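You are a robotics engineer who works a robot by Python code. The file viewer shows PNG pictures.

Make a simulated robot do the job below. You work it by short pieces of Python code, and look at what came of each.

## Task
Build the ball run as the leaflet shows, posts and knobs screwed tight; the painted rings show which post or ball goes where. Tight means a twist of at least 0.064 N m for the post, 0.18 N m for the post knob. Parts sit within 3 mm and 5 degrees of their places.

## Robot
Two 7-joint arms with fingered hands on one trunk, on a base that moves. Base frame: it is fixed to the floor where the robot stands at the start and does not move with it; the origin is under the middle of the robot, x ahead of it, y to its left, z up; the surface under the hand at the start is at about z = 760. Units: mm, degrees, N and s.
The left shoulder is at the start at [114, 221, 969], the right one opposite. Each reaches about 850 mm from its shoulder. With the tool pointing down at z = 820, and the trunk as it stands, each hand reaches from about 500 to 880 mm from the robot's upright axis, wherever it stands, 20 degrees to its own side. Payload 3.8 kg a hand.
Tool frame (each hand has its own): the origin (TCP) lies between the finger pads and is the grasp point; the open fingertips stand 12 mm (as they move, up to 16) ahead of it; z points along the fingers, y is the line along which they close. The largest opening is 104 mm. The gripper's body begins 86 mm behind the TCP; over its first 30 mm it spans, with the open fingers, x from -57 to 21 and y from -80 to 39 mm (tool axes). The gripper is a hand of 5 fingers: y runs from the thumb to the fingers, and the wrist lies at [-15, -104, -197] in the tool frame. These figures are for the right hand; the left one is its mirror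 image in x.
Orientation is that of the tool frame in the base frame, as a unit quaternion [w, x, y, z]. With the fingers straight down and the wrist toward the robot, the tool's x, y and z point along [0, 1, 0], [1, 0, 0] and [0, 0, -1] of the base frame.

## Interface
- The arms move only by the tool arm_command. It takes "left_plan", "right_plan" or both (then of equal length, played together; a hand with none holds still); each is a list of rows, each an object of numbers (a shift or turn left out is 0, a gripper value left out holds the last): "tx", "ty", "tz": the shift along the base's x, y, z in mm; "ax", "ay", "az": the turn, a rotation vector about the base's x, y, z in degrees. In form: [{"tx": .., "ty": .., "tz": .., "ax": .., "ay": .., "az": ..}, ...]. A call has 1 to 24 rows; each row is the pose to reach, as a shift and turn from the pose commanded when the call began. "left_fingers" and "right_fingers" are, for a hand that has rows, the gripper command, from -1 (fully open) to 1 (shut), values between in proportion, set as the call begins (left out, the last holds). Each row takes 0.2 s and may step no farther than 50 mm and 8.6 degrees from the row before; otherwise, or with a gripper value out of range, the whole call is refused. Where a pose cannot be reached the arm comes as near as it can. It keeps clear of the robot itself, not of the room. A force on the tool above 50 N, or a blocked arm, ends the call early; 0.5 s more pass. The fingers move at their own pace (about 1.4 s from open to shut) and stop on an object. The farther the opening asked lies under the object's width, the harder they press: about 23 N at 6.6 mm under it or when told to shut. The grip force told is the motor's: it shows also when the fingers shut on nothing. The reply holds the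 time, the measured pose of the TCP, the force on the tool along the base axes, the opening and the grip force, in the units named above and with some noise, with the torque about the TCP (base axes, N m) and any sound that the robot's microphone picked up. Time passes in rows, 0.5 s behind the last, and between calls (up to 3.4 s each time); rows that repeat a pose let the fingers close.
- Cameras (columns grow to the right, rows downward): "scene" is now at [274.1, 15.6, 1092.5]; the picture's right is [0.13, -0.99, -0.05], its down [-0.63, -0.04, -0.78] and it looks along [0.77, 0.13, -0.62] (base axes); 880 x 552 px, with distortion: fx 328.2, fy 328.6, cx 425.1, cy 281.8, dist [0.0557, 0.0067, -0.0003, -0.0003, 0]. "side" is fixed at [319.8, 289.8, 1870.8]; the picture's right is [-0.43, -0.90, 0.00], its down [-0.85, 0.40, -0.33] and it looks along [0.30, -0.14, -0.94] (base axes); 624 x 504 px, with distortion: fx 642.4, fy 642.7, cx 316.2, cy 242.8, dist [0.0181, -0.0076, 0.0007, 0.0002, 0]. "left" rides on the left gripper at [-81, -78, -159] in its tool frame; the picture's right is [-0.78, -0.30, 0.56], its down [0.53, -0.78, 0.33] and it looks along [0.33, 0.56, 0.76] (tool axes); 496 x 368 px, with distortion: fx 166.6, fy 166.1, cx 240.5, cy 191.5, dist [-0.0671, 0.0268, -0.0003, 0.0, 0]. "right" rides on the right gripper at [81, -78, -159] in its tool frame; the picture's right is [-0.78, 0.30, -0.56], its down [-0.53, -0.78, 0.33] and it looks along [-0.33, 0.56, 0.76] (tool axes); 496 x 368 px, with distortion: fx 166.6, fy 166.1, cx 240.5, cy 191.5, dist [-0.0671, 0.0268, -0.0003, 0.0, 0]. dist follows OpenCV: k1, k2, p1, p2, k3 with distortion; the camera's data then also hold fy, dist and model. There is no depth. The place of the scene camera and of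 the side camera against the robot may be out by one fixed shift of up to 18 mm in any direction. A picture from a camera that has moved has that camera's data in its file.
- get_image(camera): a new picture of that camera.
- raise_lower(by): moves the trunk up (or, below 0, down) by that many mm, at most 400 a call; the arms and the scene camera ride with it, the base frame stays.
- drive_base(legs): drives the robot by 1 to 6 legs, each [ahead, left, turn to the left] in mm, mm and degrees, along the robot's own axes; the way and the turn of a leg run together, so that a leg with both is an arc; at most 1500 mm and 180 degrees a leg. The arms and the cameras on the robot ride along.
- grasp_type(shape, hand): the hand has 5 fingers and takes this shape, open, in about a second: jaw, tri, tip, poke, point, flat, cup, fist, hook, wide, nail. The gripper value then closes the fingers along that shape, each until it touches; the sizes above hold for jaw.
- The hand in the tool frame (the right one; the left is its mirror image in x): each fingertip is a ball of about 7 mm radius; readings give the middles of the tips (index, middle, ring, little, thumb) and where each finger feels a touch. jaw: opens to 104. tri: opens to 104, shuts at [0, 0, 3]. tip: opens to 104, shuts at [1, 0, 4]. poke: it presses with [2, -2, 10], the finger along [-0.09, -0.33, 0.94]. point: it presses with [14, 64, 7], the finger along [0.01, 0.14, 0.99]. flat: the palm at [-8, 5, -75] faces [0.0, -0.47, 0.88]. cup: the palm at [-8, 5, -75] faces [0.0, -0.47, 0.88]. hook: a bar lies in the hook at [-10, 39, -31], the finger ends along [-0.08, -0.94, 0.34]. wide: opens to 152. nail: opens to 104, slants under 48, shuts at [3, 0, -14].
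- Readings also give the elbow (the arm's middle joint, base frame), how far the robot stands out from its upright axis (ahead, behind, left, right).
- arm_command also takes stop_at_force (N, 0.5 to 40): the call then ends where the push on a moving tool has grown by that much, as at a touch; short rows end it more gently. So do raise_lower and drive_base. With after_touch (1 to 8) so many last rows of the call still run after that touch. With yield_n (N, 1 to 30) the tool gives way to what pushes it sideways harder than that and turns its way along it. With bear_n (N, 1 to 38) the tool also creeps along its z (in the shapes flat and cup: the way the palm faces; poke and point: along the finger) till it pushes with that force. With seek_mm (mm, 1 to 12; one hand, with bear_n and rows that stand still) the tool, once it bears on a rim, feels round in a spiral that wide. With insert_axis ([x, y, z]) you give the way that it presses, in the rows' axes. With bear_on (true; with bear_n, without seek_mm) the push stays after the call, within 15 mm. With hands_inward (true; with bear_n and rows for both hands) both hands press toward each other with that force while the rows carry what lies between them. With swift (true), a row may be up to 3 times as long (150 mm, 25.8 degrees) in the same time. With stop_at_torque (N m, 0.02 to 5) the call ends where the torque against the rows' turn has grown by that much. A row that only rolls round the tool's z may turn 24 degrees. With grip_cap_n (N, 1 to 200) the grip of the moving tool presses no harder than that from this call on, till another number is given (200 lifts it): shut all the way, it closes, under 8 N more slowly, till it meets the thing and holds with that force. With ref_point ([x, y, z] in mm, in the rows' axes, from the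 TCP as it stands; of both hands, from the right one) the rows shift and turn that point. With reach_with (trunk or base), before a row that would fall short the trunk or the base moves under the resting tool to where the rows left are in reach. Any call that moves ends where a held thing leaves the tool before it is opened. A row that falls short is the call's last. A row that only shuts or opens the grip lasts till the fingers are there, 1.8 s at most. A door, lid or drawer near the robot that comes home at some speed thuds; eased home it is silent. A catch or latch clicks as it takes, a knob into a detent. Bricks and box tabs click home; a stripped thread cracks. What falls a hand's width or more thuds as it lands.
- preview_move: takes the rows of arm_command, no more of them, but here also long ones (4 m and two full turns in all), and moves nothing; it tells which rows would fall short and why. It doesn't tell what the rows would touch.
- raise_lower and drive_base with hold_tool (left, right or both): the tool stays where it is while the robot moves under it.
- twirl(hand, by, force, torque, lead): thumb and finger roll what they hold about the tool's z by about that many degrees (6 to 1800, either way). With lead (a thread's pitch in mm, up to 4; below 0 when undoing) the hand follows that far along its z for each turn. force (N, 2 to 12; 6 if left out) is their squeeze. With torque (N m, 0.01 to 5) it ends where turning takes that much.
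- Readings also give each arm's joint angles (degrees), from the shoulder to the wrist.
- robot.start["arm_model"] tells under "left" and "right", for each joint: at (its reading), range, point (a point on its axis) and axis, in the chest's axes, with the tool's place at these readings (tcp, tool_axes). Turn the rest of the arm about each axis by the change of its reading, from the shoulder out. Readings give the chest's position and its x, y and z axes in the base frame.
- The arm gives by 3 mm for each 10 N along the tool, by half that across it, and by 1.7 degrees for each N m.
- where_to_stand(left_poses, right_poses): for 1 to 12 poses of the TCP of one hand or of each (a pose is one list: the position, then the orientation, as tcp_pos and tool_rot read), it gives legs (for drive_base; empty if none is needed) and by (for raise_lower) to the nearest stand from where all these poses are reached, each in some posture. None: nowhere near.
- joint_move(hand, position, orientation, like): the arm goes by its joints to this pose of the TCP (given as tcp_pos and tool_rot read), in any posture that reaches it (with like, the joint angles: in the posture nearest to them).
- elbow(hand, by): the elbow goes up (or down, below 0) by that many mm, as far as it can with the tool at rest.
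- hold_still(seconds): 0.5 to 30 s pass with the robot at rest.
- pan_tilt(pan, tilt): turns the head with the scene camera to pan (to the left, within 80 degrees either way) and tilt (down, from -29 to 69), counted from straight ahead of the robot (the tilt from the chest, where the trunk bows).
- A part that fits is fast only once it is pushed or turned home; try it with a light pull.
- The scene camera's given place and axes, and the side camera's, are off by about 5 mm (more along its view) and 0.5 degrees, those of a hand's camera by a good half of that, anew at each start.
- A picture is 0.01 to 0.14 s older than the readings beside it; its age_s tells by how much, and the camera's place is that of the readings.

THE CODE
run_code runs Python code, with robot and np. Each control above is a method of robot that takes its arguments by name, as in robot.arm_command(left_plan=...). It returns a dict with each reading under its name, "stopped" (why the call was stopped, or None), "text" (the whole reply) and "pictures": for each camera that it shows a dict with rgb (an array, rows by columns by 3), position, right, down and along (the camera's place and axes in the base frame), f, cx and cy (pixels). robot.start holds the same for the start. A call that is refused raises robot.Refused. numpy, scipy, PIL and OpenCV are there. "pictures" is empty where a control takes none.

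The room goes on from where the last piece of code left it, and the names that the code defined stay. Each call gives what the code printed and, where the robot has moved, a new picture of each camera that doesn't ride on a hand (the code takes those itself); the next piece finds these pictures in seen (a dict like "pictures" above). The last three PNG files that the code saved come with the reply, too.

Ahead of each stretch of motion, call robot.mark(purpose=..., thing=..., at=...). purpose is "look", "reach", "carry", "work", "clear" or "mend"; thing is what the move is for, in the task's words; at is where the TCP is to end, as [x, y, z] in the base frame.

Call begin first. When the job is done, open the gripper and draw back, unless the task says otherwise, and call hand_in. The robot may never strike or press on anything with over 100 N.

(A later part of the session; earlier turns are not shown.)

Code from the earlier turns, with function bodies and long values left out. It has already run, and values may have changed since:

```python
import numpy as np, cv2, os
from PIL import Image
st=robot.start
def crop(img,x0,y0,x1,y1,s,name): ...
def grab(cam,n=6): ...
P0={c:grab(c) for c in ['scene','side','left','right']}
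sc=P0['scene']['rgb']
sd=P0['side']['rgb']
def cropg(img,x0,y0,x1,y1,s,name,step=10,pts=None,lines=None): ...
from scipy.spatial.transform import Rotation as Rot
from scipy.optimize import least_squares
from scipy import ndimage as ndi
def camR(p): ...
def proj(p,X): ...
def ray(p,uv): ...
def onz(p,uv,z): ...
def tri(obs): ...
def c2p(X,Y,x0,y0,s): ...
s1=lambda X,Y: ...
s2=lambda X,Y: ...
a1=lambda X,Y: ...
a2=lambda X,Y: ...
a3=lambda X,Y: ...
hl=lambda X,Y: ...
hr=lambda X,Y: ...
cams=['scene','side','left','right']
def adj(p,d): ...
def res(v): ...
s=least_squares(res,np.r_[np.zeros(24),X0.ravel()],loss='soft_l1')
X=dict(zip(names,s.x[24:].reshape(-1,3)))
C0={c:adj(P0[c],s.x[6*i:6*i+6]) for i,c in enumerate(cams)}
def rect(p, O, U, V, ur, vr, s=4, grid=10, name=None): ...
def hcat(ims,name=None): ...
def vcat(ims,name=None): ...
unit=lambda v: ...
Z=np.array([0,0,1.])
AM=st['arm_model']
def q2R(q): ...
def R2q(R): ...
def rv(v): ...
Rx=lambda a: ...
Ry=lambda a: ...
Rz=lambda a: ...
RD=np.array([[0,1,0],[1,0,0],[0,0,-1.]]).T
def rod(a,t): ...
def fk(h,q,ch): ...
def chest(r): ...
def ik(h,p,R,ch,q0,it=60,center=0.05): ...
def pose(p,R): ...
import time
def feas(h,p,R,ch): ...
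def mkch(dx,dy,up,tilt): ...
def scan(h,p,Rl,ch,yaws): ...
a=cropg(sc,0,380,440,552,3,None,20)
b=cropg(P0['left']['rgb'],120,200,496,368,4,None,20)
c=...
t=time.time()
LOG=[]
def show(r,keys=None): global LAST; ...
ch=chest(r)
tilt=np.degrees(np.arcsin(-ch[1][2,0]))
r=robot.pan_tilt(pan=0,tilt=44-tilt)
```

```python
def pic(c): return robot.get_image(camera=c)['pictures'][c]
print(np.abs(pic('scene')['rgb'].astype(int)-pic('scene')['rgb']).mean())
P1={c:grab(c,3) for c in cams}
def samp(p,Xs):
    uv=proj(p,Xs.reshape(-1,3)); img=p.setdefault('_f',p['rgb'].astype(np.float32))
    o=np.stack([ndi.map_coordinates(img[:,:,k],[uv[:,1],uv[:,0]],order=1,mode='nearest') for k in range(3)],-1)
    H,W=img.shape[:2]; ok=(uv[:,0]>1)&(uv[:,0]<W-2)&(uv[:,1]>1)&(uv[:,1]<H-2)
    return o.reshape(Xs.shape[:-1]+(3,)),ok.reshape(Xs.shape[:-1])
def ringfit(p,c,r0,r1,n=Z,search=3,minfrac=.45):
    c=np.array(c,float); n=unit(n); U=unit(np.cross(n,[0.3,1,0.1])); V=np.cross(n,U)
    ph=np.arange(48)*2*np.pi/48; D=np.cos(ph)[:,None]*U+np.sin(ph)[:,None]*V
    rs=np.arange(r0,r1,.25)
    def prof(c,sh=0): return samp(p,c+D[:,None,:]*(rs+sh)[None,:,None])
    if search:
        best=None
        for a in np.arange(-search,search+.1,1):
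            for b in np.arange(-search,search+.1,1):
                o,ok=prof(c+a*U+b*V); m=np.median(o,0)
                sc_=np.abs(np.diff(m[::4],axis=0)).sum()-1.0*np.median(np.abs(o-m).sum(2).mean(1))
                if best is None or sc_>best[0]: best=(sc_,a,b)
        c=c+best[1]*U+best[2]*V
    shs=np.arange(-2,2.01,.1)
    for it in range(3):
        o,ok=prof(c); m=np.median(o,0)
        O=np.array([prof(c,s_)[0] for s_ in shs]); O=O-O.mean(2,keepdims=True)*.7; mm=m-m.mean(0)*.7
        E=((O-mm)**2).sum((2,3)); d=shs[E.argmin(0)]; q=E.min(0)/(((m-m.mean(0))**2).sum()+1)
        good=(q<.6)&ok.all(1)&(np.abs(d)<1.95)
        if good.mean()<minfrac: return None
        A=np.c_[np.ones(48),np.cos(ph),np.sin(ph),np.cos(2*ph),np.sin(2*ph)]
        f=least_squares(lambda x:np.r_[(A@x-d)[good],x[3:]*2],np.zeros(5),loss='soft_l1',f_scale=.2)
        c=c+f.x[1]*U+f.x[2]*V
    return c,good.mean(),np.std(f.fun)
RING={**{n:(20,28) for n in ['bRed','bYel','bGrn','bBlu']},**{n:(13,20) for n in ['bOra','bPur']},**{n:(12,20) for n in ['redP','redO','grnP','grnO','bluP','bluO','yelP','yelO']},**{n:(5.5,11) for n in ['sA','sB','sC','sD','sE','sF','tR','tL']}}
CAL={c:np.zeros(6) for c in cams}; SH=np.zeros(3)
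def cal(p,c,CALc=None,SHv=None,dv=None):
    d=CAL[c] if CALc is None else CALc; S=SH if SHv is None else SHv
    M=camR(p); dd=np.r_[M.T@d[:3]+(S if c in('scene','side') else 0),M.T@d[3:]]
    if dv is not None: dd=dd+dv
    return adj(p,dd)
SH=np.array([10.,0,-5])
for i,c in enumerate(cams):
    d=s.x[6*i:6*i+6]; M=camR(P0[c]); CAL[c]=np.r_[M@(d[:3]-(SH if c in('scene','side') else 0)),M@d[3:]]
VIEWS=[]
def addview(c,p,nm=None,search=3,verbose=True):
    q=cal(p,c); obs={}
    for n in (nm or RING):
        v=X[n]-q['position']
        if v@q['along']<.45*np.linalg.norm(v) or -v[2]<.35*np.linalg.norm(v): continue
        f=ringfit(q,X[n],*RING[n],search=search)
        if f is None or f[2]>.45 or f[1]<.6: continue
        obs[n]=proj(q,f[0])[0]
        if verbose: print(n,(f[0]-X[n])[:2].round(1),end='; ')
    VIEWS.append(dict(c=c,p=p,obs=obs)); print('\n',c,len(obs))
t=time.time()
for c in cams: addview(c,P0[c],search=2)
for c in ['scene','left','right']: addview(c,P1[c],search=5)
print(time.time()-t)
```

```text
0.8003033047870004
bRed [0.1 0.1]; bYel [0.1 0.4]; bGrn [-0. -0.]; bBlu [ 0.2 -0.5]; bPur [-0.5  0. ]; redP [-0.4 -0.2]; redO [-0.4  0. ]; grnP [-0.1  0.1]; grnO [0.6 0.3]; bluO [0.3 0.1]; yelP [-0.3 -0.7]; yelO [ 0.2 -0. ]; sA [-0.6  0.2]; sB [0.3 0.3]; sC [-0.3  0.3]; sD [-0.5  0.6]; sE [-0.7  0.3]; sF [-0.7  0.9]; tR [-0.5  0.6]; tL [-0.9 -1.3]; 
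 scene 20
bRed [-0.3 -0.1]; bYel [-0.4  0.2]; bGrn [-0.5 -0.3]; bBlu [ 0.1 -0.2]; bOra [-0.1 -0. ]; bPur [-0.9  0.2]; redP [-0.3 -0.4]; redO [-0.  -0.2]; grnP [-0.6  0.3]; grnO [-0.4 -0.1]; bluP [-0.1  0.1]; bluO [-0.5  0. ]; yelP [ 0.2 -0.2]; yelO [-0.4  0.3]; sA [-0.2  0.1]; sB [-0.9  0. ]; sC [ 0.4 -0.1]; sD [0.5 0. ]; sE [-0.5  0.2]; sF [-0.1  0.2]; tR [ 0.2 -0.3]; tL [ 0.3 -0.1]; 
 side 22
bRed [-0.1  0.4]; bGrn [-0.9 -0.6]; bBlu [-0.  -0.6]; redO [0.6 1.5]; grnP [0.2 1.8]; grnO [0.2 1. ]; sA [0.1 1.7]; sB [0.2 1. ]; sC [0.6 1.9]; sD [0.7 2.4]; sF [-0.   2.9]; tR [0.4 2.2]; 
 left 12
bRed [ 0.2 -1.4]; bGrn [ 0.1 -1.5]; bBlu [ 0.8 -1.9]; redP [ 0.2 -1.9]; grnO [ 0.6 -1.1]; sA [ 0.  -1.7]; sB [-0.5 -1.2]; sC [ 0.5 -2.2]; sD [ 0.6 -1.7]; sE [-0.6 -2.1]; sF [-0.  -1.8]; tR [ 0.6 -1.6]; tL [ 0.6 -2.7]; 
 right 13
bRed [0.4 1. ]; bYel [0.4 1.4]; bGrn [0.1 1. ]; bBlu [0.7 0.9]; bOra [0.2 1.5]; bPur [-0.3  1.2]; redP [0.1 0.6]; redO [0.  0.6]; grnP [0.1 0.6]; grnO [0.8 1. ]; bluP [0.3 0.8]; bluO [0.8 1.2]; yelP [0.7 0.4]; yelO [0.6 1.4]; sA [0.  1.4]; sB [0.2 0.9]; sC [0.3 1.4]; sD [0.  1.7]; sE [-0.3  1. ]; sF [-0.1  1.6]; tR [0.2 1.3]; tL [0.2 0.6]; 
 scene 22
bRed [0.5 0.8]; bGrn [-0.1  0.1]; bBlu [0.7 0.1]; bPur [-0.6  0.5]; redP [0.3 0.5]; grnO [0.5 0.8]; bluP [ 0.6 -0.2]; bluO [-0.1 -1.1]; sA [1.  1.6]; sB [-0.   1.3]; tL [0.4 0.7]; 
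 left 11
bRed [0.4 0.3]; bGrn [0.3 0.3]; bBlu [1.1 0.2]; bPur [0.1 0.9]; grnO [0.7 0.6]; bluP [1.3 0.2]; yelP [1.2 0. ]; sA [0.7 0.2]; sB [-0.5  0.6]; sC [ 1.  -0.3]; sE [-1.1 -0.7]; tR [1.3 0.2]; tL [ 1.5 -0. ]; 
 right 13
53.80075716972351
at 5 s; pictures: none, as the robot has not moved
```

```python
from scipy.sparse import lil_matrix
GROUPS=[['bRed','bYel','bGrn','bBlu','bOra','bPur'],['redP','redO','grnP','grnO','bluP','bluO','yelP','yelO'],['sA','sB','sC','sD','sE','sF'],['tR','tL']]
def bundle(verbose=True,svp=.5,svr=.08):
    global SH,CAL,DV
    nm=sorted({n for v in VIEWS for n in v['obs']}); ix={n:i for i,n in enumerate(nm)}; NV=len(VIEWS)
    def res(v):
        S=v[:3]; C={c:v[3+6*i:9+6*i] for i,c in enumerate(cams)}; dv=v[27:27+6*NV].reshape(-1,6); P=v[27+6*NV:].reshape(-1,3)
        out=[S/10]
        for c in cams:
            k=1 if c in('scene','side') else .55
            out+=[C[c][:3]/(k*np.array([3,3,5])),C[c][3:]/(.4*k)]
        for V_,d in zip(VIEWS,dv):
            q=cal(V_['p'],V_['c'],C[V_['c']],S,d); ns=list(V_['obs'])
            if ns: out.append(((proj(q,P[[ix[n] for n in ns]])-np.array([V_['obs'][n] for n in ns]))/V_.get('sig',.15)).ravel())
            k=.02 if V_['c']=='side' else 1
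            out+=[d[:3]/(svp*k),d[3:]/(svr*k)]
        for g in GROUPS:
            zz=np.array([P[ix[n],2] for n in g if n in ix])
            if len(zz): out.append((zz-zz.mean())/.1)
        return np.concatenate(out)
    v0=np.r_[SH,np.concatenate([CAL[c] for c in cams]),np.zeros(6*NV),np.array([X[n] for n in nm]).ravel()]
    f=least_squares(res,v0,loss='soft_l1',f_scale=2,max_nfev=15)
    v=f.x; SH=v[:3]; CAL={c:v[3+6*i:9+6*i] for i,c in enumerate(cams)}; DV=v[27:27+6*NV].reshape(-1,6)
    cov=np.linalg.inv(f.jac.T@f.jac); sdv=np.sqrt(np.diag(cov))
    for n in nm: X[n]=v[27+6*NV:].reshape(-1,3)[ix[n]]
    if verbose:
        print('rms',np.sqrt(np.mean(f.fun**2)),'SH',SH); print(CAL); print(DV)
        for n in nm: print(n,X[n],sdv[27+6*NV:].reshape(-1,3)[ix[n]])
bundle()
for a,b in [('redP','redO'),('grnP','grnO'),('bluP','bluO'),('yelP','yelO'),('bPur','bOra'),('bRed','bBlu')]: print(a,np.linalg.norm(X[a]-X[b]),X[a]-X[b])
```

```text
rms 0.7395382374421621 SH [ 9.85 -0.26 -5.13]
{'scene': array([-1.61, -1.74,  1.18,  0.41, -0.19, -0.52]), 'side': array([ 2.69, -0.41,  1.72, -0.08,  0.16,  0.13]), 'left': array([-0.27,  2.17, -2.12,  0.04, -0.07,  0.05]), 'right': array([ 0.65, -0.48,  0.97, -0.16, -0.13,  0.07])}
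[[-0.03  0.23  0.03  0.01 -0.03  0.02]
 [ 0.    0.   -0.   -0.    0.   -0.  ]
 [-0.12  0.01  0.42 -0.01  0.   -0.01]
 [ 0.05  0.15 -0.23  0.09 -0.01  0.01]
 [-0.12 -0.51 -0.02 -0.01  0.01  0.  ]
 [-0.04  0.08  0.26  0.02 -0.01  0.  ]
 [-0.09 -0.19 -0.07 -0.07  0.03 -0.02]]
bBlu [604.85 283.77 791.95] [1.95 1.57 2.31]
bGrn [600.08 204.37 791.91] [1.89 1.5  2.31]
bOra [510.15  30.88 791.93] [1.79 1.46 2.31]
bPur [526.68 308.28 791.91] [1.89 1.56 2.31]
bRed [590.52  45.8  791.93] [1.84 1.47 2.31]
bYel [595.63 125.79 791.93] [1.87 1.47 2.31]
bluO [523.39 540.5  799.62] [2.11 1.96 2.31]
bluP [801.11 518.99 799.57] [2.45 2.08 2.31]
grnO [677.37   8.41 799.63] [1.95 1.55 2.31]
grnP [ 654.64 -268.85  799.62] [2.04 1.94 2.31]
redO [ 735.1  -274.85  799.77] [2.16 2.01 2.32]
redP [758.37   1.81 799.6 ] [2.09 1.64 2.31]
sA [599.8  -41.27 801.82] [1.86 1.53 2.31]
sB [525.96 -35.6  801.32] [1.8  1.49 2.31]
sC [ 519.88 -102.41  802.07] [1.8  1.56 2.31]
sD [ 514.28 -169.38  802.22] [1.83 1.68 2.32]
sE [ 509.26 -237.15  801.82] [1.86 1.8  2.31]
sF [ 583.25 -242.81  801.82] [1.93 1.84 2.31]
tL [732.88 360.47 814.45] [2.16 1.75 2.31]
tR [ 588.91 -175.75  814.53] [1.89 1.72 2.31]
yelO [501.7  454.42 799.67] [2.   1.79 2.31]
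yelP [778.97 431.76 799.59] [2.32 1.9  2.32]
redP 277.6361798017216 [ 23.27 276.66  -0.17]
grnP 278.19169509648486 [ -22.73 -277.26   -0.01]
bluP 278.55533131054483 [277.72 -21.51  -0.05]
yelP 278.19406347227823 [277.27 -22.67  -0.08]
bPur 277.88909513807414 [ 16.54 277.4   -0.02]
bRed 238.4000036006941 [ -14.33 -237.97   -0.01]
at 5 s; pictures: none, as the robot has not moved
```

```python
def bestcam(i):
    v=VIEWS[i]; return cal(v['p'],v['c'],dv=DV[i] if i<len(DV) else None)
def edgeline(q,A,B,r,ts,w=3.5,colfn=None):
    # silhouette edges of a cylinder A->B of radius r: returns list of (t, offset_lo, offset_hi, normal)
    A=np.array(A,float);B=np.array(B,float);u=unit(B-A);out=[]
    for t_ in ts:
        c=A+u*t_; n=unit(np.cross(u,c-q['position'])); ss=np.arange(-r-w-2,r+w+2,.1)
        o,ok=samp(q,c+ss[None,:,None]*n+np.array([-2,-1,0,1,2])[:,None,None]*u)
        if not ok.all(): continue
        o=o.mean(0); g=colfn(o) if colfn else o.sum(1)
        mid=np.median(g[np.abs(ss)<r*.5]); e=[]
        for sg in (-1,1):
            k=np.where(sg*ss>0)[0]; k=k if sg>0 else k[::-1]; bg=np.median(g[k[-15:]]); th=(mid+bg)/2
            if mid-bg<8: break
            j=np.argmax(g[k]<th); 
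            if j==0: break
            f=(g[k[j-1]]-th)/(g[k[j-1]]-g[k[j]]); e.append(ss[k[j-1]]+f*(ss[k[j]]-ss[k[j-1]]))
        if len(e)==2 and abs((e[1]-e[0])/2-r)<1.6: out.append((c+n*(e[0]+e[1])/2,n,(e[1]-e[0])/2,t_))
    return out
colO=lambda o:(o[:,0]-np.maximum(o[:,2],0)-1.0*np.maximum(o[:,1]-o[:,2],0))/(o.sum(1)+60)*300
colP=lambda o:(o[:,2]-o[:,1])/(o.sum(1)+60)*400
def fitaxis(qs,A,B,r,ts,colfn,w=3.5,it=2,verbose=True):
    A=np.array(A,float);B=np.array(B,float)
    for k in range(it):
        u=unit(B-A);L=np.linalg.norm(B-A); e1=unit(np.cross(u,[.3,.2,1] if abs(u[2])<.8 else [0,1,0]));e2=np.cross(u,e1)
        E=[edgeline(q,A,B,r,ts,w,colfn) for q in qs]; al=[e for x in E for e in x]
        def res(x): return np.r_[[(A+(e1*x[0]+e2*x[1])*(1-t_/L)+(e1*x[2]+e2*x[3])*t_/L+u*t_-c)@n for c,n,_,t_ in al],x*.01]
        f=least_squares(res,np.zeros(4),loss='soft_l1',f_scale=.3); x=f.x
        A=A+e1*x[0]+e2*x[1];B=B+e1*x[2]+e2*x[3]
    if verbose:
        i=0
        for x in E: print(' n',len(x),'r',np.round(np.median([e[2] for e in x]),2) if x else None,'res',np.round(np.median(f.fun[i:i+len(x)]),2) if x else None,end=';'); i+=len(x)
        print()
    return A,B
qs=[bestcam(i) for i in range(len(VIEWS))]
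ts=[t for t in np.arange(25,262,8) if abs(t-95)>16 and abs(t-250)>16]
PO=fitaxis(qs,X['pOl'],X['pOr'],7,ts,colO); PP=fitaxis(qs,X['pPl'],X['pPr'],7,ts,colP); print(PO,PP)
rows=[]
for A,B in (PO,PP):
    u=unit(B-A)
    for i in [4,1,0,6]:
        q=qs[i]; ims=[]
        for t0 in (-8,252):
            w=unit(np.cross(u,A+u*(t0+20)-q['position'])); w*=np.sign(w[0]); ims.append(rect(q,A,u,w,(t0,t0+42),(-11,11),10,5))
        rows.append(hcat(ims))
hcat([vcat(rows[:4]),vcat(rows[4:])],'c1.png')
cropg(P1['scene']['rgb'],385,100,600,260,7,'c2.png',0)
```

```text
n 21 r 7.73 res -0.12; n 22 r 8.11 res -0.06; n 10 r 8.44 res 0.34; n 12 r 8.35 res -0.03; n 22 r 7.79 res 0.12; n 9 r 8.47 res 0.14; n 14 r 8.5 res -0.06;
 n 23 r 7.17 res -0.24; n 23 r 7.3 res -0.32; n 23 r 7.67 res 0.32; n 22 r 7.73 res -0.12; n 23 r 7.05 res 0.04; n 23 r 7.78 res 0.12; n 22 r 7.8 res 0.09;
(array([711.26, 320.27, 788.84]), array([687.26,  36.64, 788.93])) (array([769.22, 315.22, 789.18]), array([746.58,  31.85, 788.71]))
at 5 s; pictures: c1.png, c2.png
```

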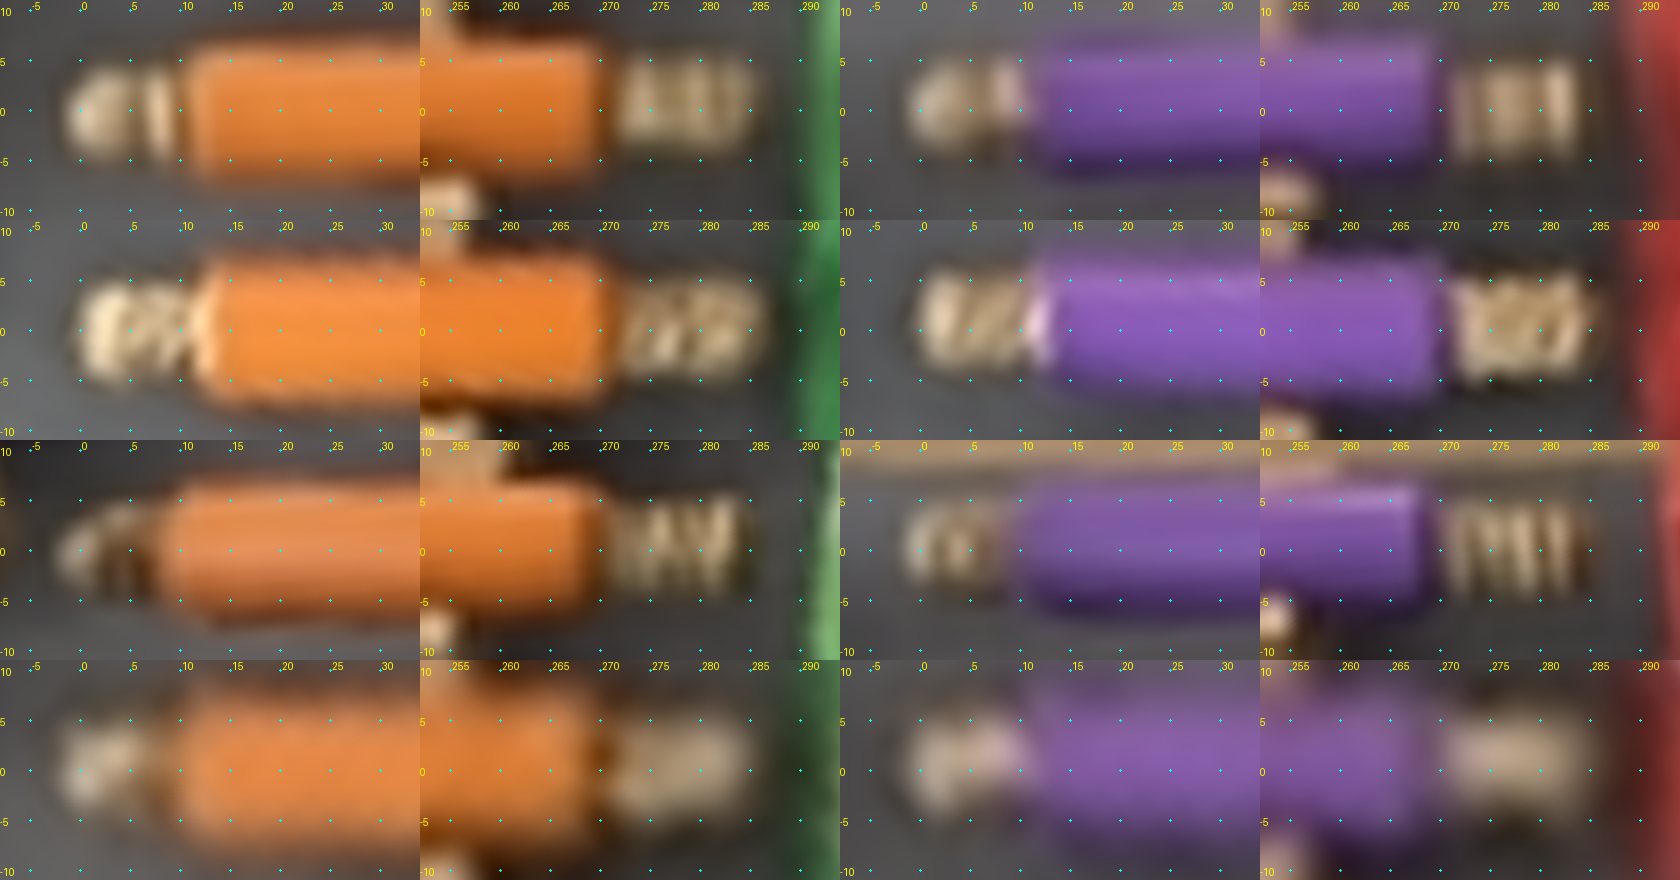

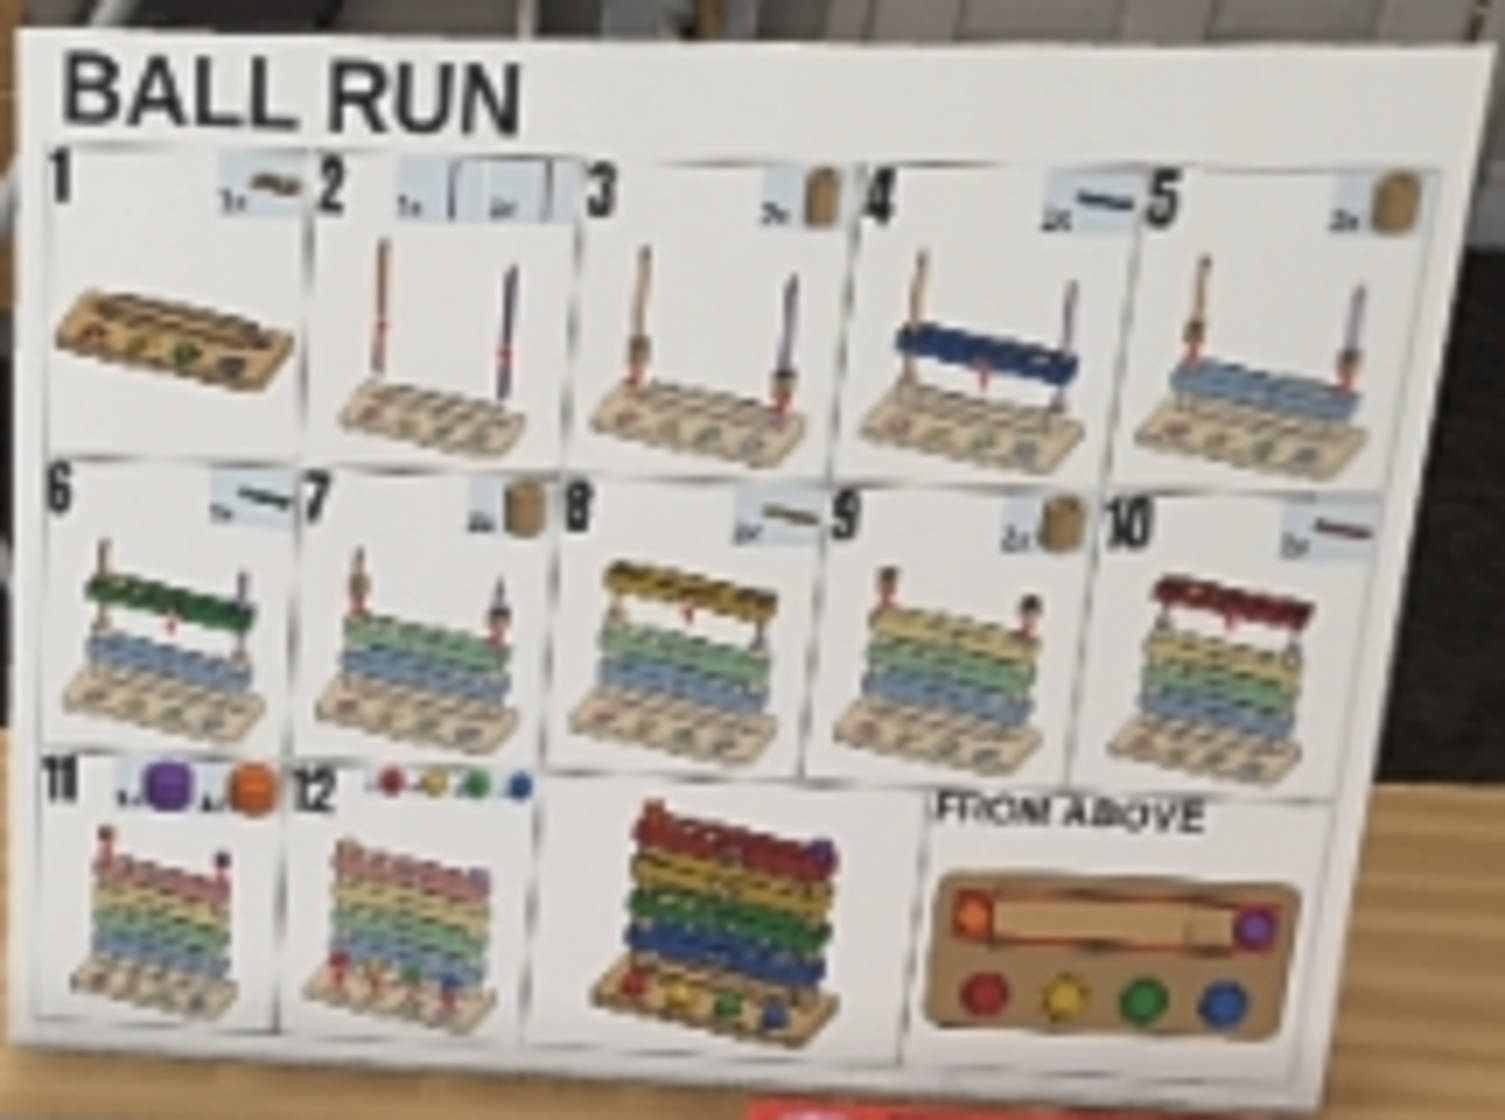

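```python
from scipy.spatial.transform import Slerp
MC={h:RD.T@camR(st['pictures'][h]).T for h in AM}   # camera axes in tool frame (refined below)
MP={'left':np.array([-81.,-78,-159]),'right':np.array([81.,-78,-159])}
def tcp_from_cam(h,p=None):
    p=p or pic(h); R=camR(p).T@MC[h].T; return p['position']-R@MP[h],R
def rd(h,r=None):
    r=r or LAST; return np.array(r[h+'_tcp_pos'],float),q2R(r[h+'_tool_rot'])
def dang(Ra,Rb): return np.degrees(Rot.from_matrix(Ra@Rb.T).as_rotvec())
for h in AM:
    print(h,MC[h].T.round(4)); 
    for p in (P0[h],P1[h]):
        a,R=tcp_from_cam(h,p); print(a,dang(R,RD))
    print([l[h+'_tcp_pos'] for l in LOG], [dang(q2R(l[h+'_tool_rot']),RD) for l in LOG])
CMD={h:(np.mean([LOG[1][h+'_tcp_pos'],LOG[2][h+'_tcp_pos']],0),RD.copy()) for h in AM}
def path(start,wps,v=45,w=8,n=None,blend=35,ease=(True,True)):
    # smooth path through waypoints (corners rounded); returns poses, one a row
    P=[np.array(start[0],float)]+[np.array(a[0],float) for a in wps]; Rs=[start[1]]+[a[1] for a in wps]
    d=[max(np.linalg.norm(P[i+1]-P[i])/v,np.linalg.norm(dang(Rs[i+1],Rs[i]))/w,1e-3)*(wps[i][2] if len(wps[i])>2 else 1) for i in range(len(wps))]
    T=np.r_[0,np.cumsum(d)]; sl=Slerp(T,Rot.from_matrix(np.array(Rs))); P=np.array(P)
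    tt=np.linspace(0,T[-1],max(400,int(T[-1]*40))); pp=np.stack([np.interp(tt,T,P[:,k]) for k in range(3)],1); qq=sl(tt).as_quat()
    for i in range(1,len(qq)):
        if qq[i]@qq[i-1]<0: qq[i]*=-1
    k=int(min(blend/v/(tt[1]-tt[0]),len(tt)//3))
    if k>1 and len(wps)>1:
        def sm(a):
            e=np.vstack([2*a[0]-a[k:0:-1],a,2*a[-1]-a[-2:-k-2:-1]]); ker=np.hanning(2*k+1); ker/=ker.sum()
            return np.stack([np.convolve(e[:,j],ker,'valid') for j in range(a.shape[1])],1)
        pp=sm(pp);qq=sm(qq)
    if n is None: n=max(1,int(np.ceil(T[-1]+.6*ease[0]+.9*ease[1])))
    sp=np.ones(n)
    if n>2:
        if ease[0]: sp[0]=.55
        if ease[1]: sp[-1]=.4; sp[-2]*=.8
    ts=np.cumsum(sp)/sp.sum()*T[-1]; out=[]
    for t_ in ts:
        out.append((np.array([np.interp(t_,tt,pp[:,j]) for j in range(3)]),Rot.from_quat([np.interp(t_,tt,qq[:,j]) for j in range(4)]).as_matrix()))
    out[-1]=(P[-1],Rs[-1]); return out
def rows(h,poses,base=None):
    p0,R0=base or CMD[h]; o=[]
    for p,R in poses:
        d=p-p0;a=dang(R,R0); o.append(dict(tx=float(d[0]),ty=float(d[1]),tz=float(d[2]),ax=float(a[0]),ay=float(a[1]),az=float(a[2])))
    return o
def preview(**kw):
    n=max(len(v) for v in kw.values()); a={}
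    for h,ps in kw.items():
        ps=ps+[ps[-1]]*(n-len(ps))
        if n>24: ps=[ps[int(round(i))] for i in np.linspace(0,n-1,24)]
        a[h+'_plan']=rows(h,ps)
    r=robot.preview_move(**a); print('PREVIEW',[l for l in r['text'].split('\n') if 'fingertips' not in l]); return r
gv=lambda gap:float(np.clip(1-gap/52.,-1,1))
PAIRS={'left':[],'right':[]}
def brief(r,hs):
    global LAST; LAST=r; LOG.append(r)
    extra=[l for l in r['text'].split('\n') if not l.startswith(('left_','right_','trunk travel','robot x','stands out','chest','head pan','clock'))]
    print('t',r['clock'],'stopped',r['stopped'],extra)
    for h in hs:
        p,R=rd(h,r); print(' ',h,p,'err',p-CMD[h][0],dang(R,CMD[h][1]),'F',r[h+'_force'],'M',r[h+'_moment'],'gap',r[h+'_finger_gap'],'grip',r[h+'_grip_force'],'q',np.round(r[h+'_joint angles']).astype(int).tolist(),{k:v for k,v in r.items() if k.startswith(h) and k[len(h)+1:] not in ('tcp_pos','tool_rot','force','moment','finger_gap','grip_force','shape','fingertips','joint angles','elbow')})
def go(left=None,right=None,lf=None,rf=None,**kw):
    pl={h:ps for h,ps in (('left',left),('right',right)) if ps}; n=max(len(v) for v in pl.values())
    pl={h:ps+[ps[-1]]*(n-len(ps)) for h,ps in pl.items()}
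    nch=int(np.ceil(n/24)); cut=np.linspace(0,n,nch+1).round().astype(int)
    for i0,i1 in zip(cut[:-1],cut[1:]):
        a={h+'_plan':rows(h,ps[i0:i1]) for h,ps in pl.items()}
        if lf is not None: a['left_fingers']=gv(lf)
        if rf is not None: a['right_fingers']=gv(rf)
        r=robot.arm_command(**a,**kw)
        for h,ps in pl.items(): CMD[h]=ps[i1-1]
        brief(r,pl)
        if r['stopped']: break
    return r
uP=unit((PP[1]-PP[0])*[1,1,0]); gP=PP[0]+uP*165; gP[2]=789
RgP=Rz(np.degrees(np.arctan2(uP[0],-uP[1])))@RD; print(gP,RgP[:,0],uP)
pr=path(CMD['right'],[(gP+[-15,-10,130],RgP),(gP+[0,0,45],RgP)])
preview(right=pr+[(gP,RgP)]); print(len(pr))
```

```text
left [[-0.78 -0.29  0.56]
 [ 0.53 -0.78  0.33]
 [ 0.34  0.56  0.76]]
[ 419.1  208.5 1074.7] [0. 0. 0.]
[ 481.48  367.31 1196.25] [ 0.16  0.05 -0.01]
[[482.3, 368.5, 1079.2], [484.1, 367.3, 1197.0], [481.8, 368.2, 1197.8]] [array([ 0.08, -0.08,  0.16]), array([0.24, 0.08, 0.  ]), array([0.16, 0.  , 0.  ])]
right [[-0.78  0.3  -0.56]
 [-0.53 -0.78  0.33]
 [-0.33  0.55  0.76]]
[ 476.3 -141.  1065.4] [0. 0. 0.]
[ 540.4   18.6 1186.3] [ 0.1  -0.03  0.02]
[[539.8, 18.0, 1067.6], [541.2, 18.8, 1185.1], [539.8, 17.6, 1187.1]] [array([ 0.08, -0.08,  0.  ]), array([0.08, 0.08, 0.  ]), array([0.16, 0.  , 0.  ])]
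[756.08 150.75 789.  ] [0.08 1.   0.  ] [-0.08 -1.   -0.  ]
PREVIEW ['every row is in reach']
12
at 5 s; pictures: scene, side
```

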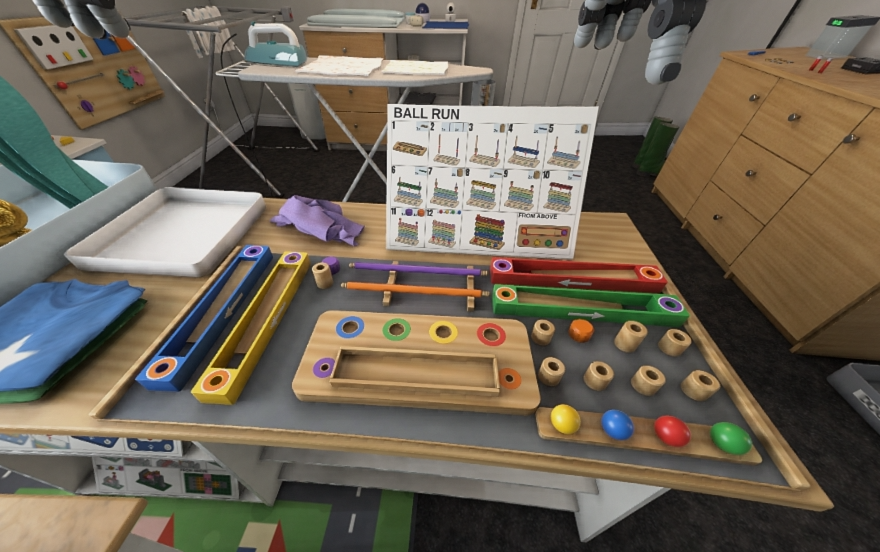

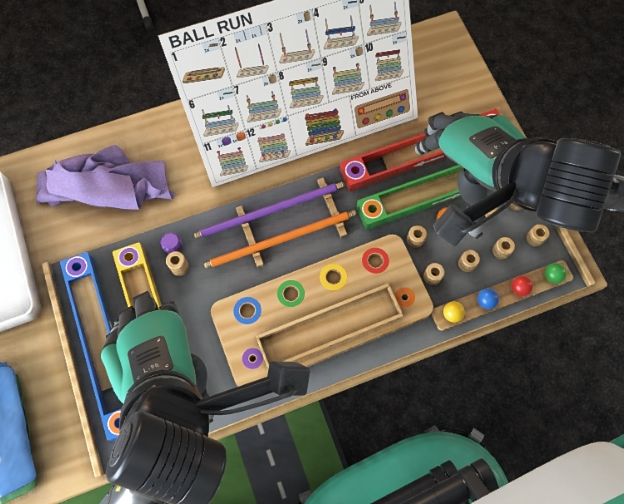

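```python
robot.mark(purpose='reach',thing='purple post',at=gP.tolist())
r=go(right=pr,rf=34)
print(r['right_fingertips'], r['chest position'])
def big(p,s=3,name=None):
    im=Image.fromarray(p['rgb']).resize((p['rgb'].shape[1]*s,p['rgb'].shape[0]*s),Image.BICUBIC)
    if name: im.save(name)
    return im
pR=grab('right',3); print(tcp_from_cam('right',pR)[0],CMD['right'][0]); big(pR,3,'c1.png')
```

```text
t 8.9 stopped None ["right joints allow a turn about the tool's z of: [40.0, -70.0]"]
  right [755.3 152.9 835.1] err [-0.78  2.15  1.1 ] [-0.24  0.09 -0.05] F [1.3, 0.4, 0.0] M [-0.03, -0.02, 0.02] gap 35.7 grip 0.0 q [88, 7, -83, 54, 46, -66, 59] {"right joints allow a turn about the tool's z of": [40.0, -70.0]}
[[6.5, 24.4, 4.8], [-11.0, 24.4, 3.8], [-27.3, 24.8, -0.9], [-42.6, 26.6, -12.1], [0.5, -25.2, 2.5]] [81.6, 150.5, 1121.6]
[757.16 152.95 833.85] [756.08 150.75 834.  ]
at 9 s; pictures: scene, side, c1.png
```

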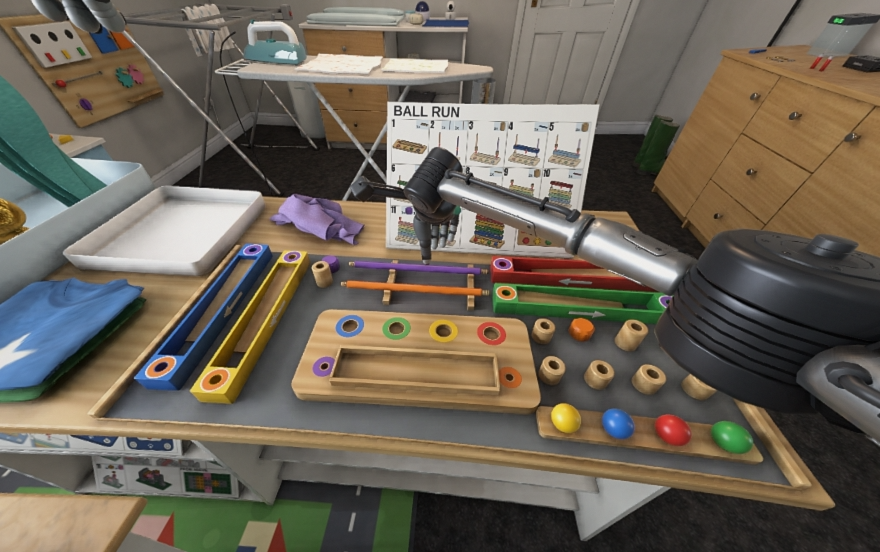

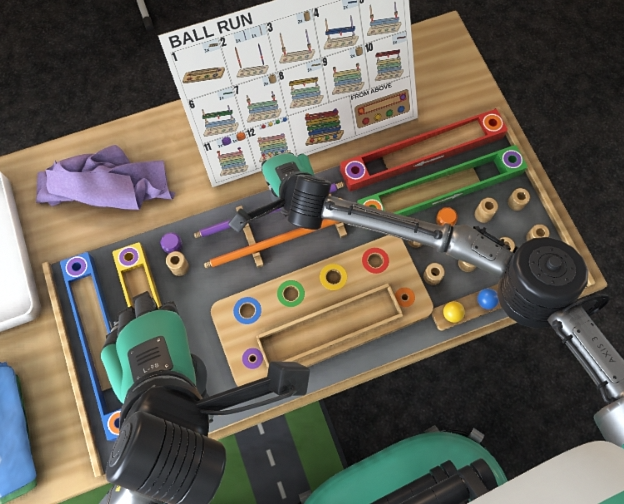

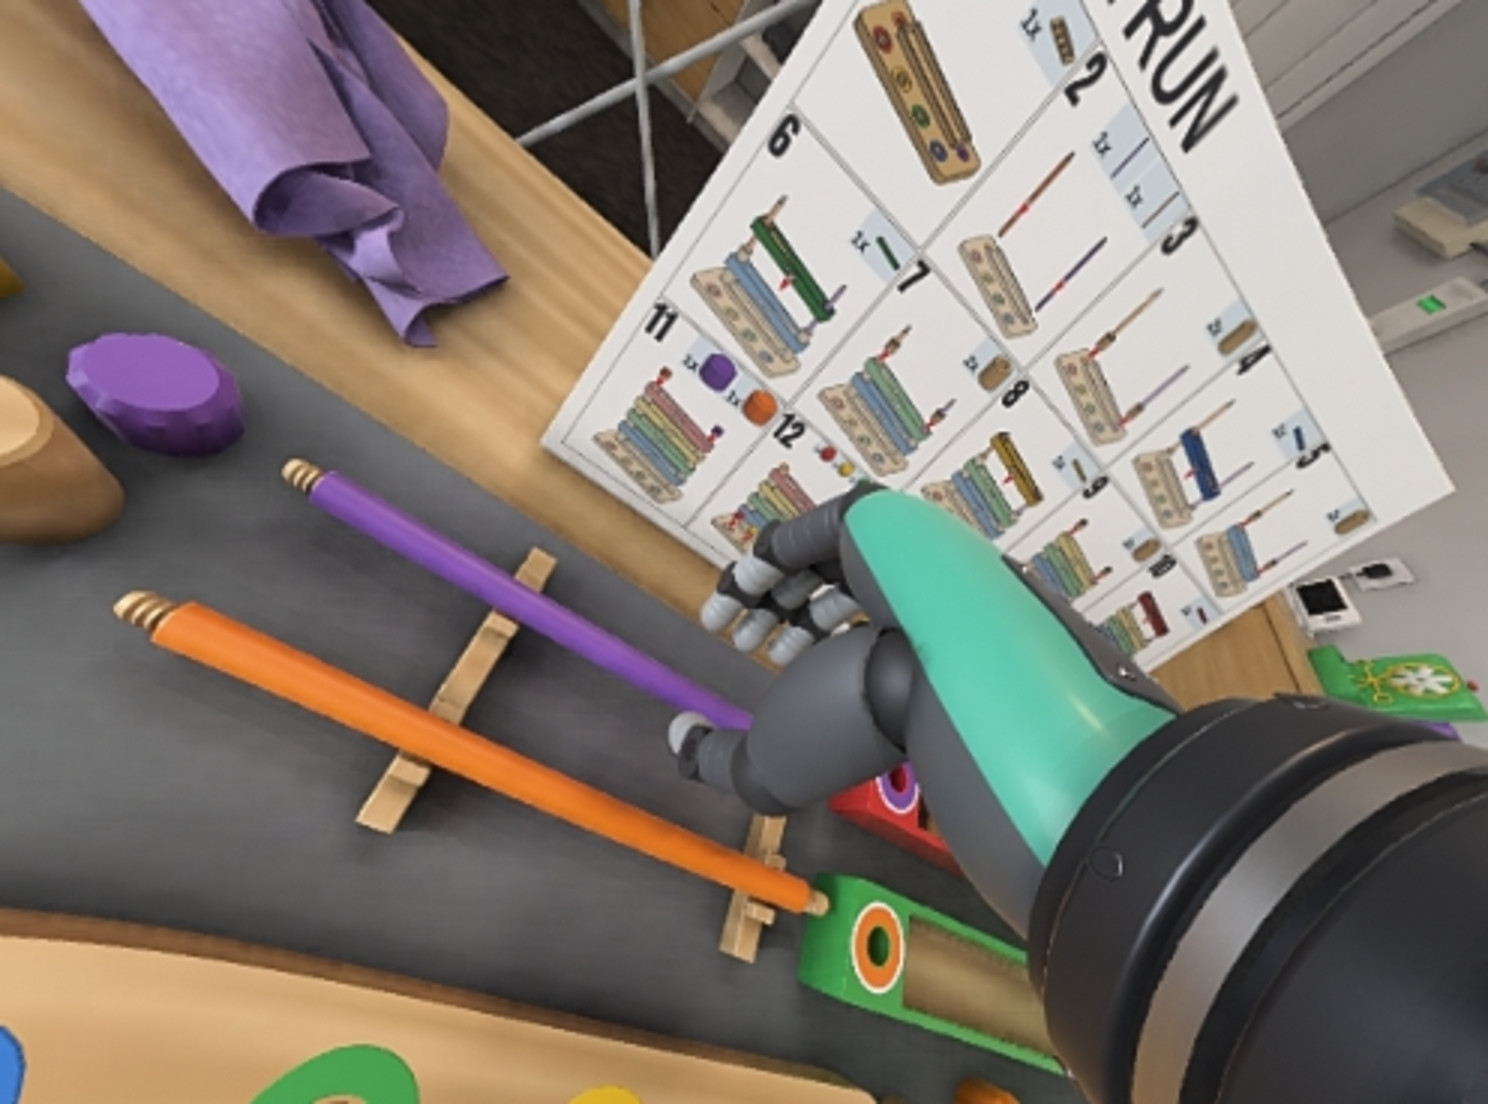

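```python
q=cal(pR,'right'); p_,R_=tcp_from_cam('right',pR)
tips=np.array(LAST['right_fingertips'])@R_.T+p_
uu=unit(PP[1]-PP[0])
pts=proj(q,np.vstack([tips,PP[0],PP[0]+11.5*uu,PO[0],PO[0]+11.5*uu,PO[1],X['grnO'],X['redP']]))
cropg(pR['rgb'],20,140,320,340,5,'c1.png',0,pts,[proj(q,np.linspace(*PP,20)),proj(q,np.linspace(*PO,20))])
cropg(pR['rgb'],190,20,440,210,6,'c2.png',0)
for ax_,fn in ((PP,colP),(PO,colO)):
    E=edgeline(q,*ax_,7,ts,3.5,fn); u=unit(ax_[1]-ax_[0]); print([round(float((c-ax_[0]-u*t_)@n),1) for c,n,_,t_ in E],E[0][1])
```

```text
[2.2, 2.3, 2.2, 2.2, 2.2, 2.2, 2.3, 2.1, 2.2, 2.1, 2.2, 2.1, 2.1, 2.2, 2.1, 2.4, 3.6, 3.2, 3.3, 4.9] [ 0.93 -0.08  0.35]
[1.7, 1.7, 1.8, 1.8, 1.8, 1.8, 1.9, 1.9, 2.1, 2.1, 2.2, 2.2, 2.1, 2.2, 2.1, 2.2, 2.1, 2.1, 2.2, 2.2, 2.1, 2.1, 2.6] [ 0.99 -0.08  0.09]
at 9 s; pictures: c1.png, c2.png
```

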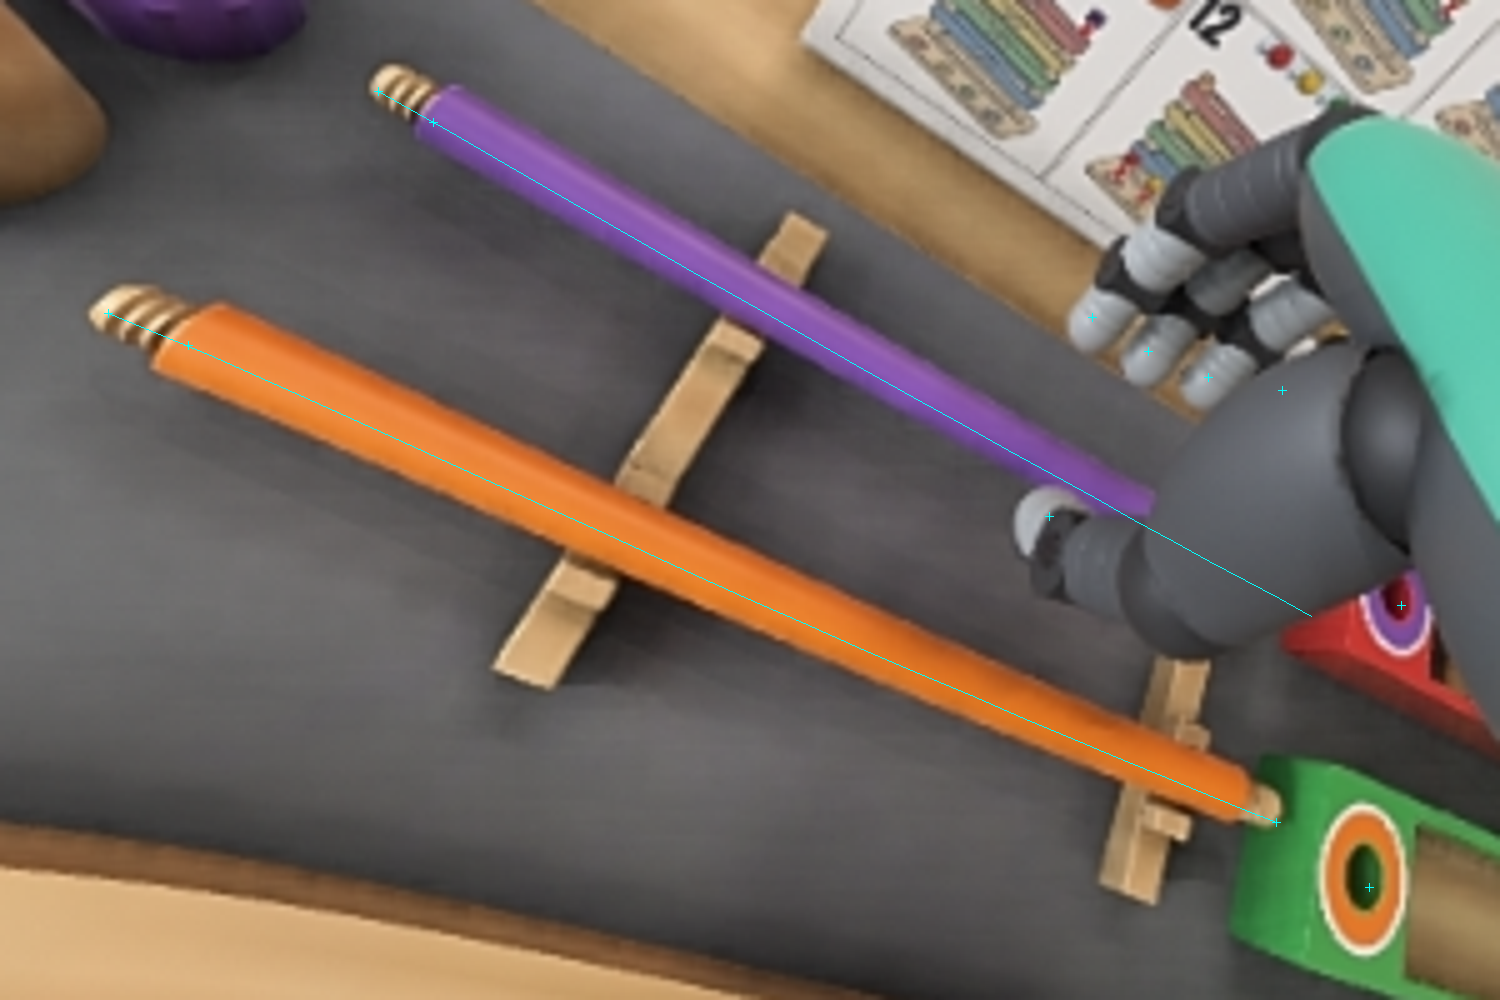

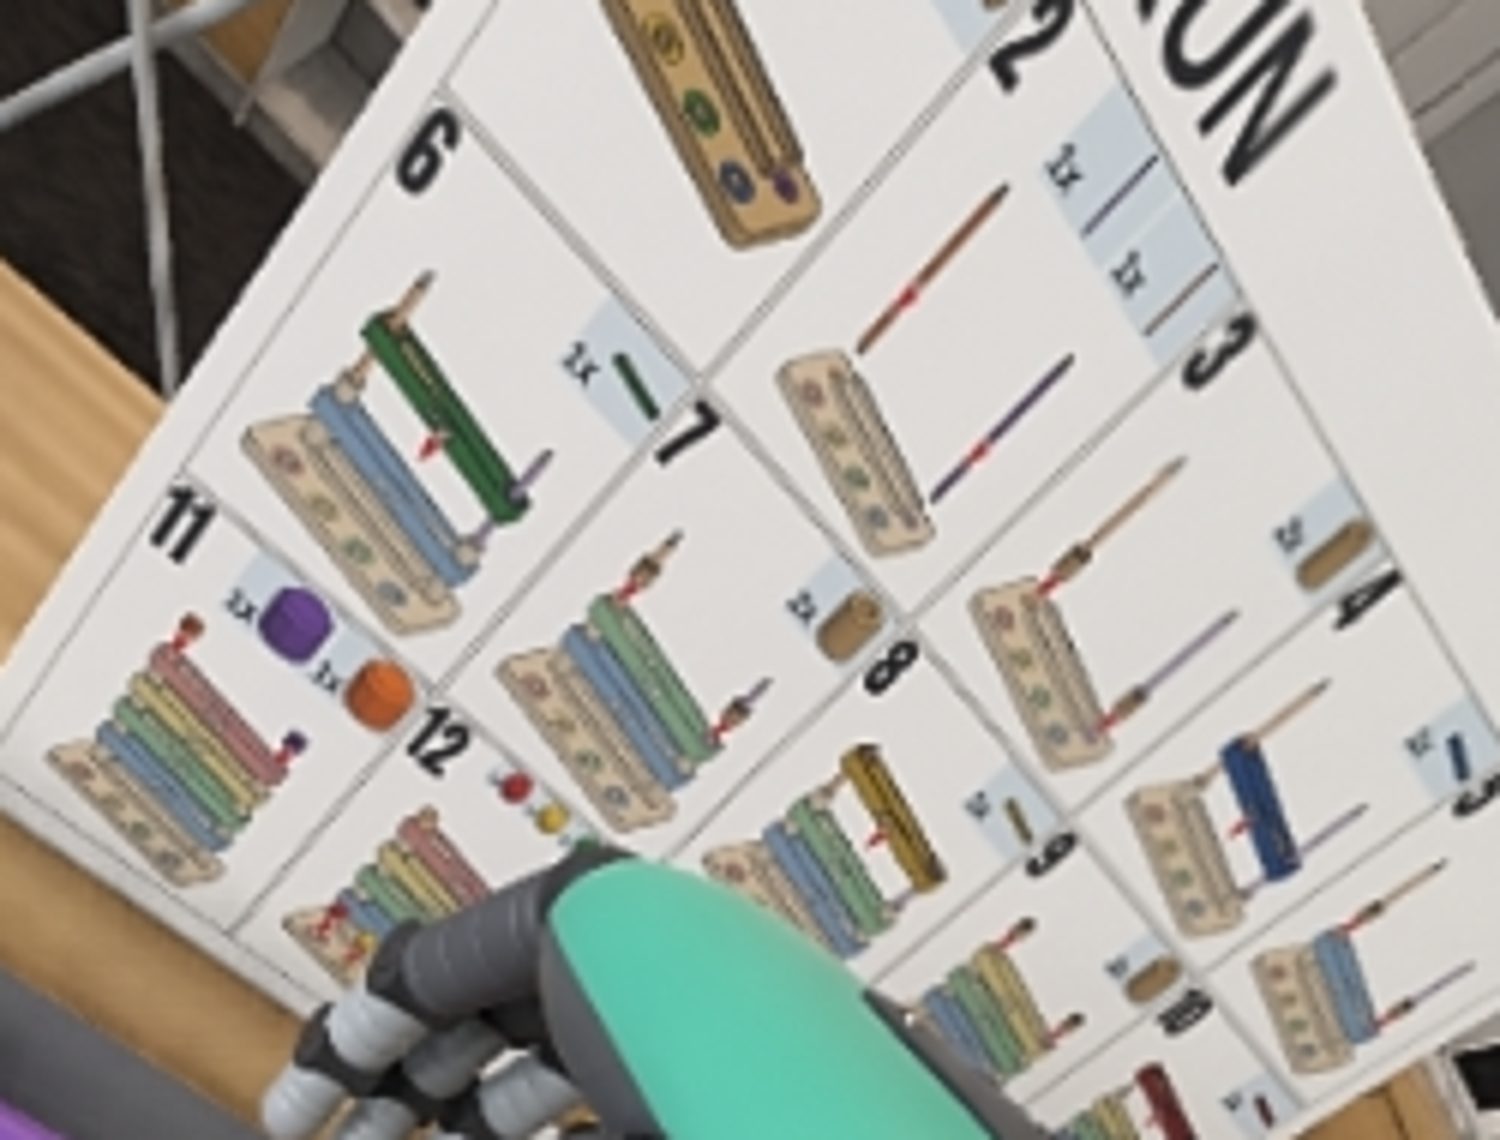

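```python
pR=grab('right',16)
a=cropg(pR['rgb'],322,38,402,112,13,None,0)
b=cropg(pR['rgb'],240,55,320,150,10,None,0)
hcat([a,b],'c1.png')
```

```text
at 9 s; pictures: c1.png
```

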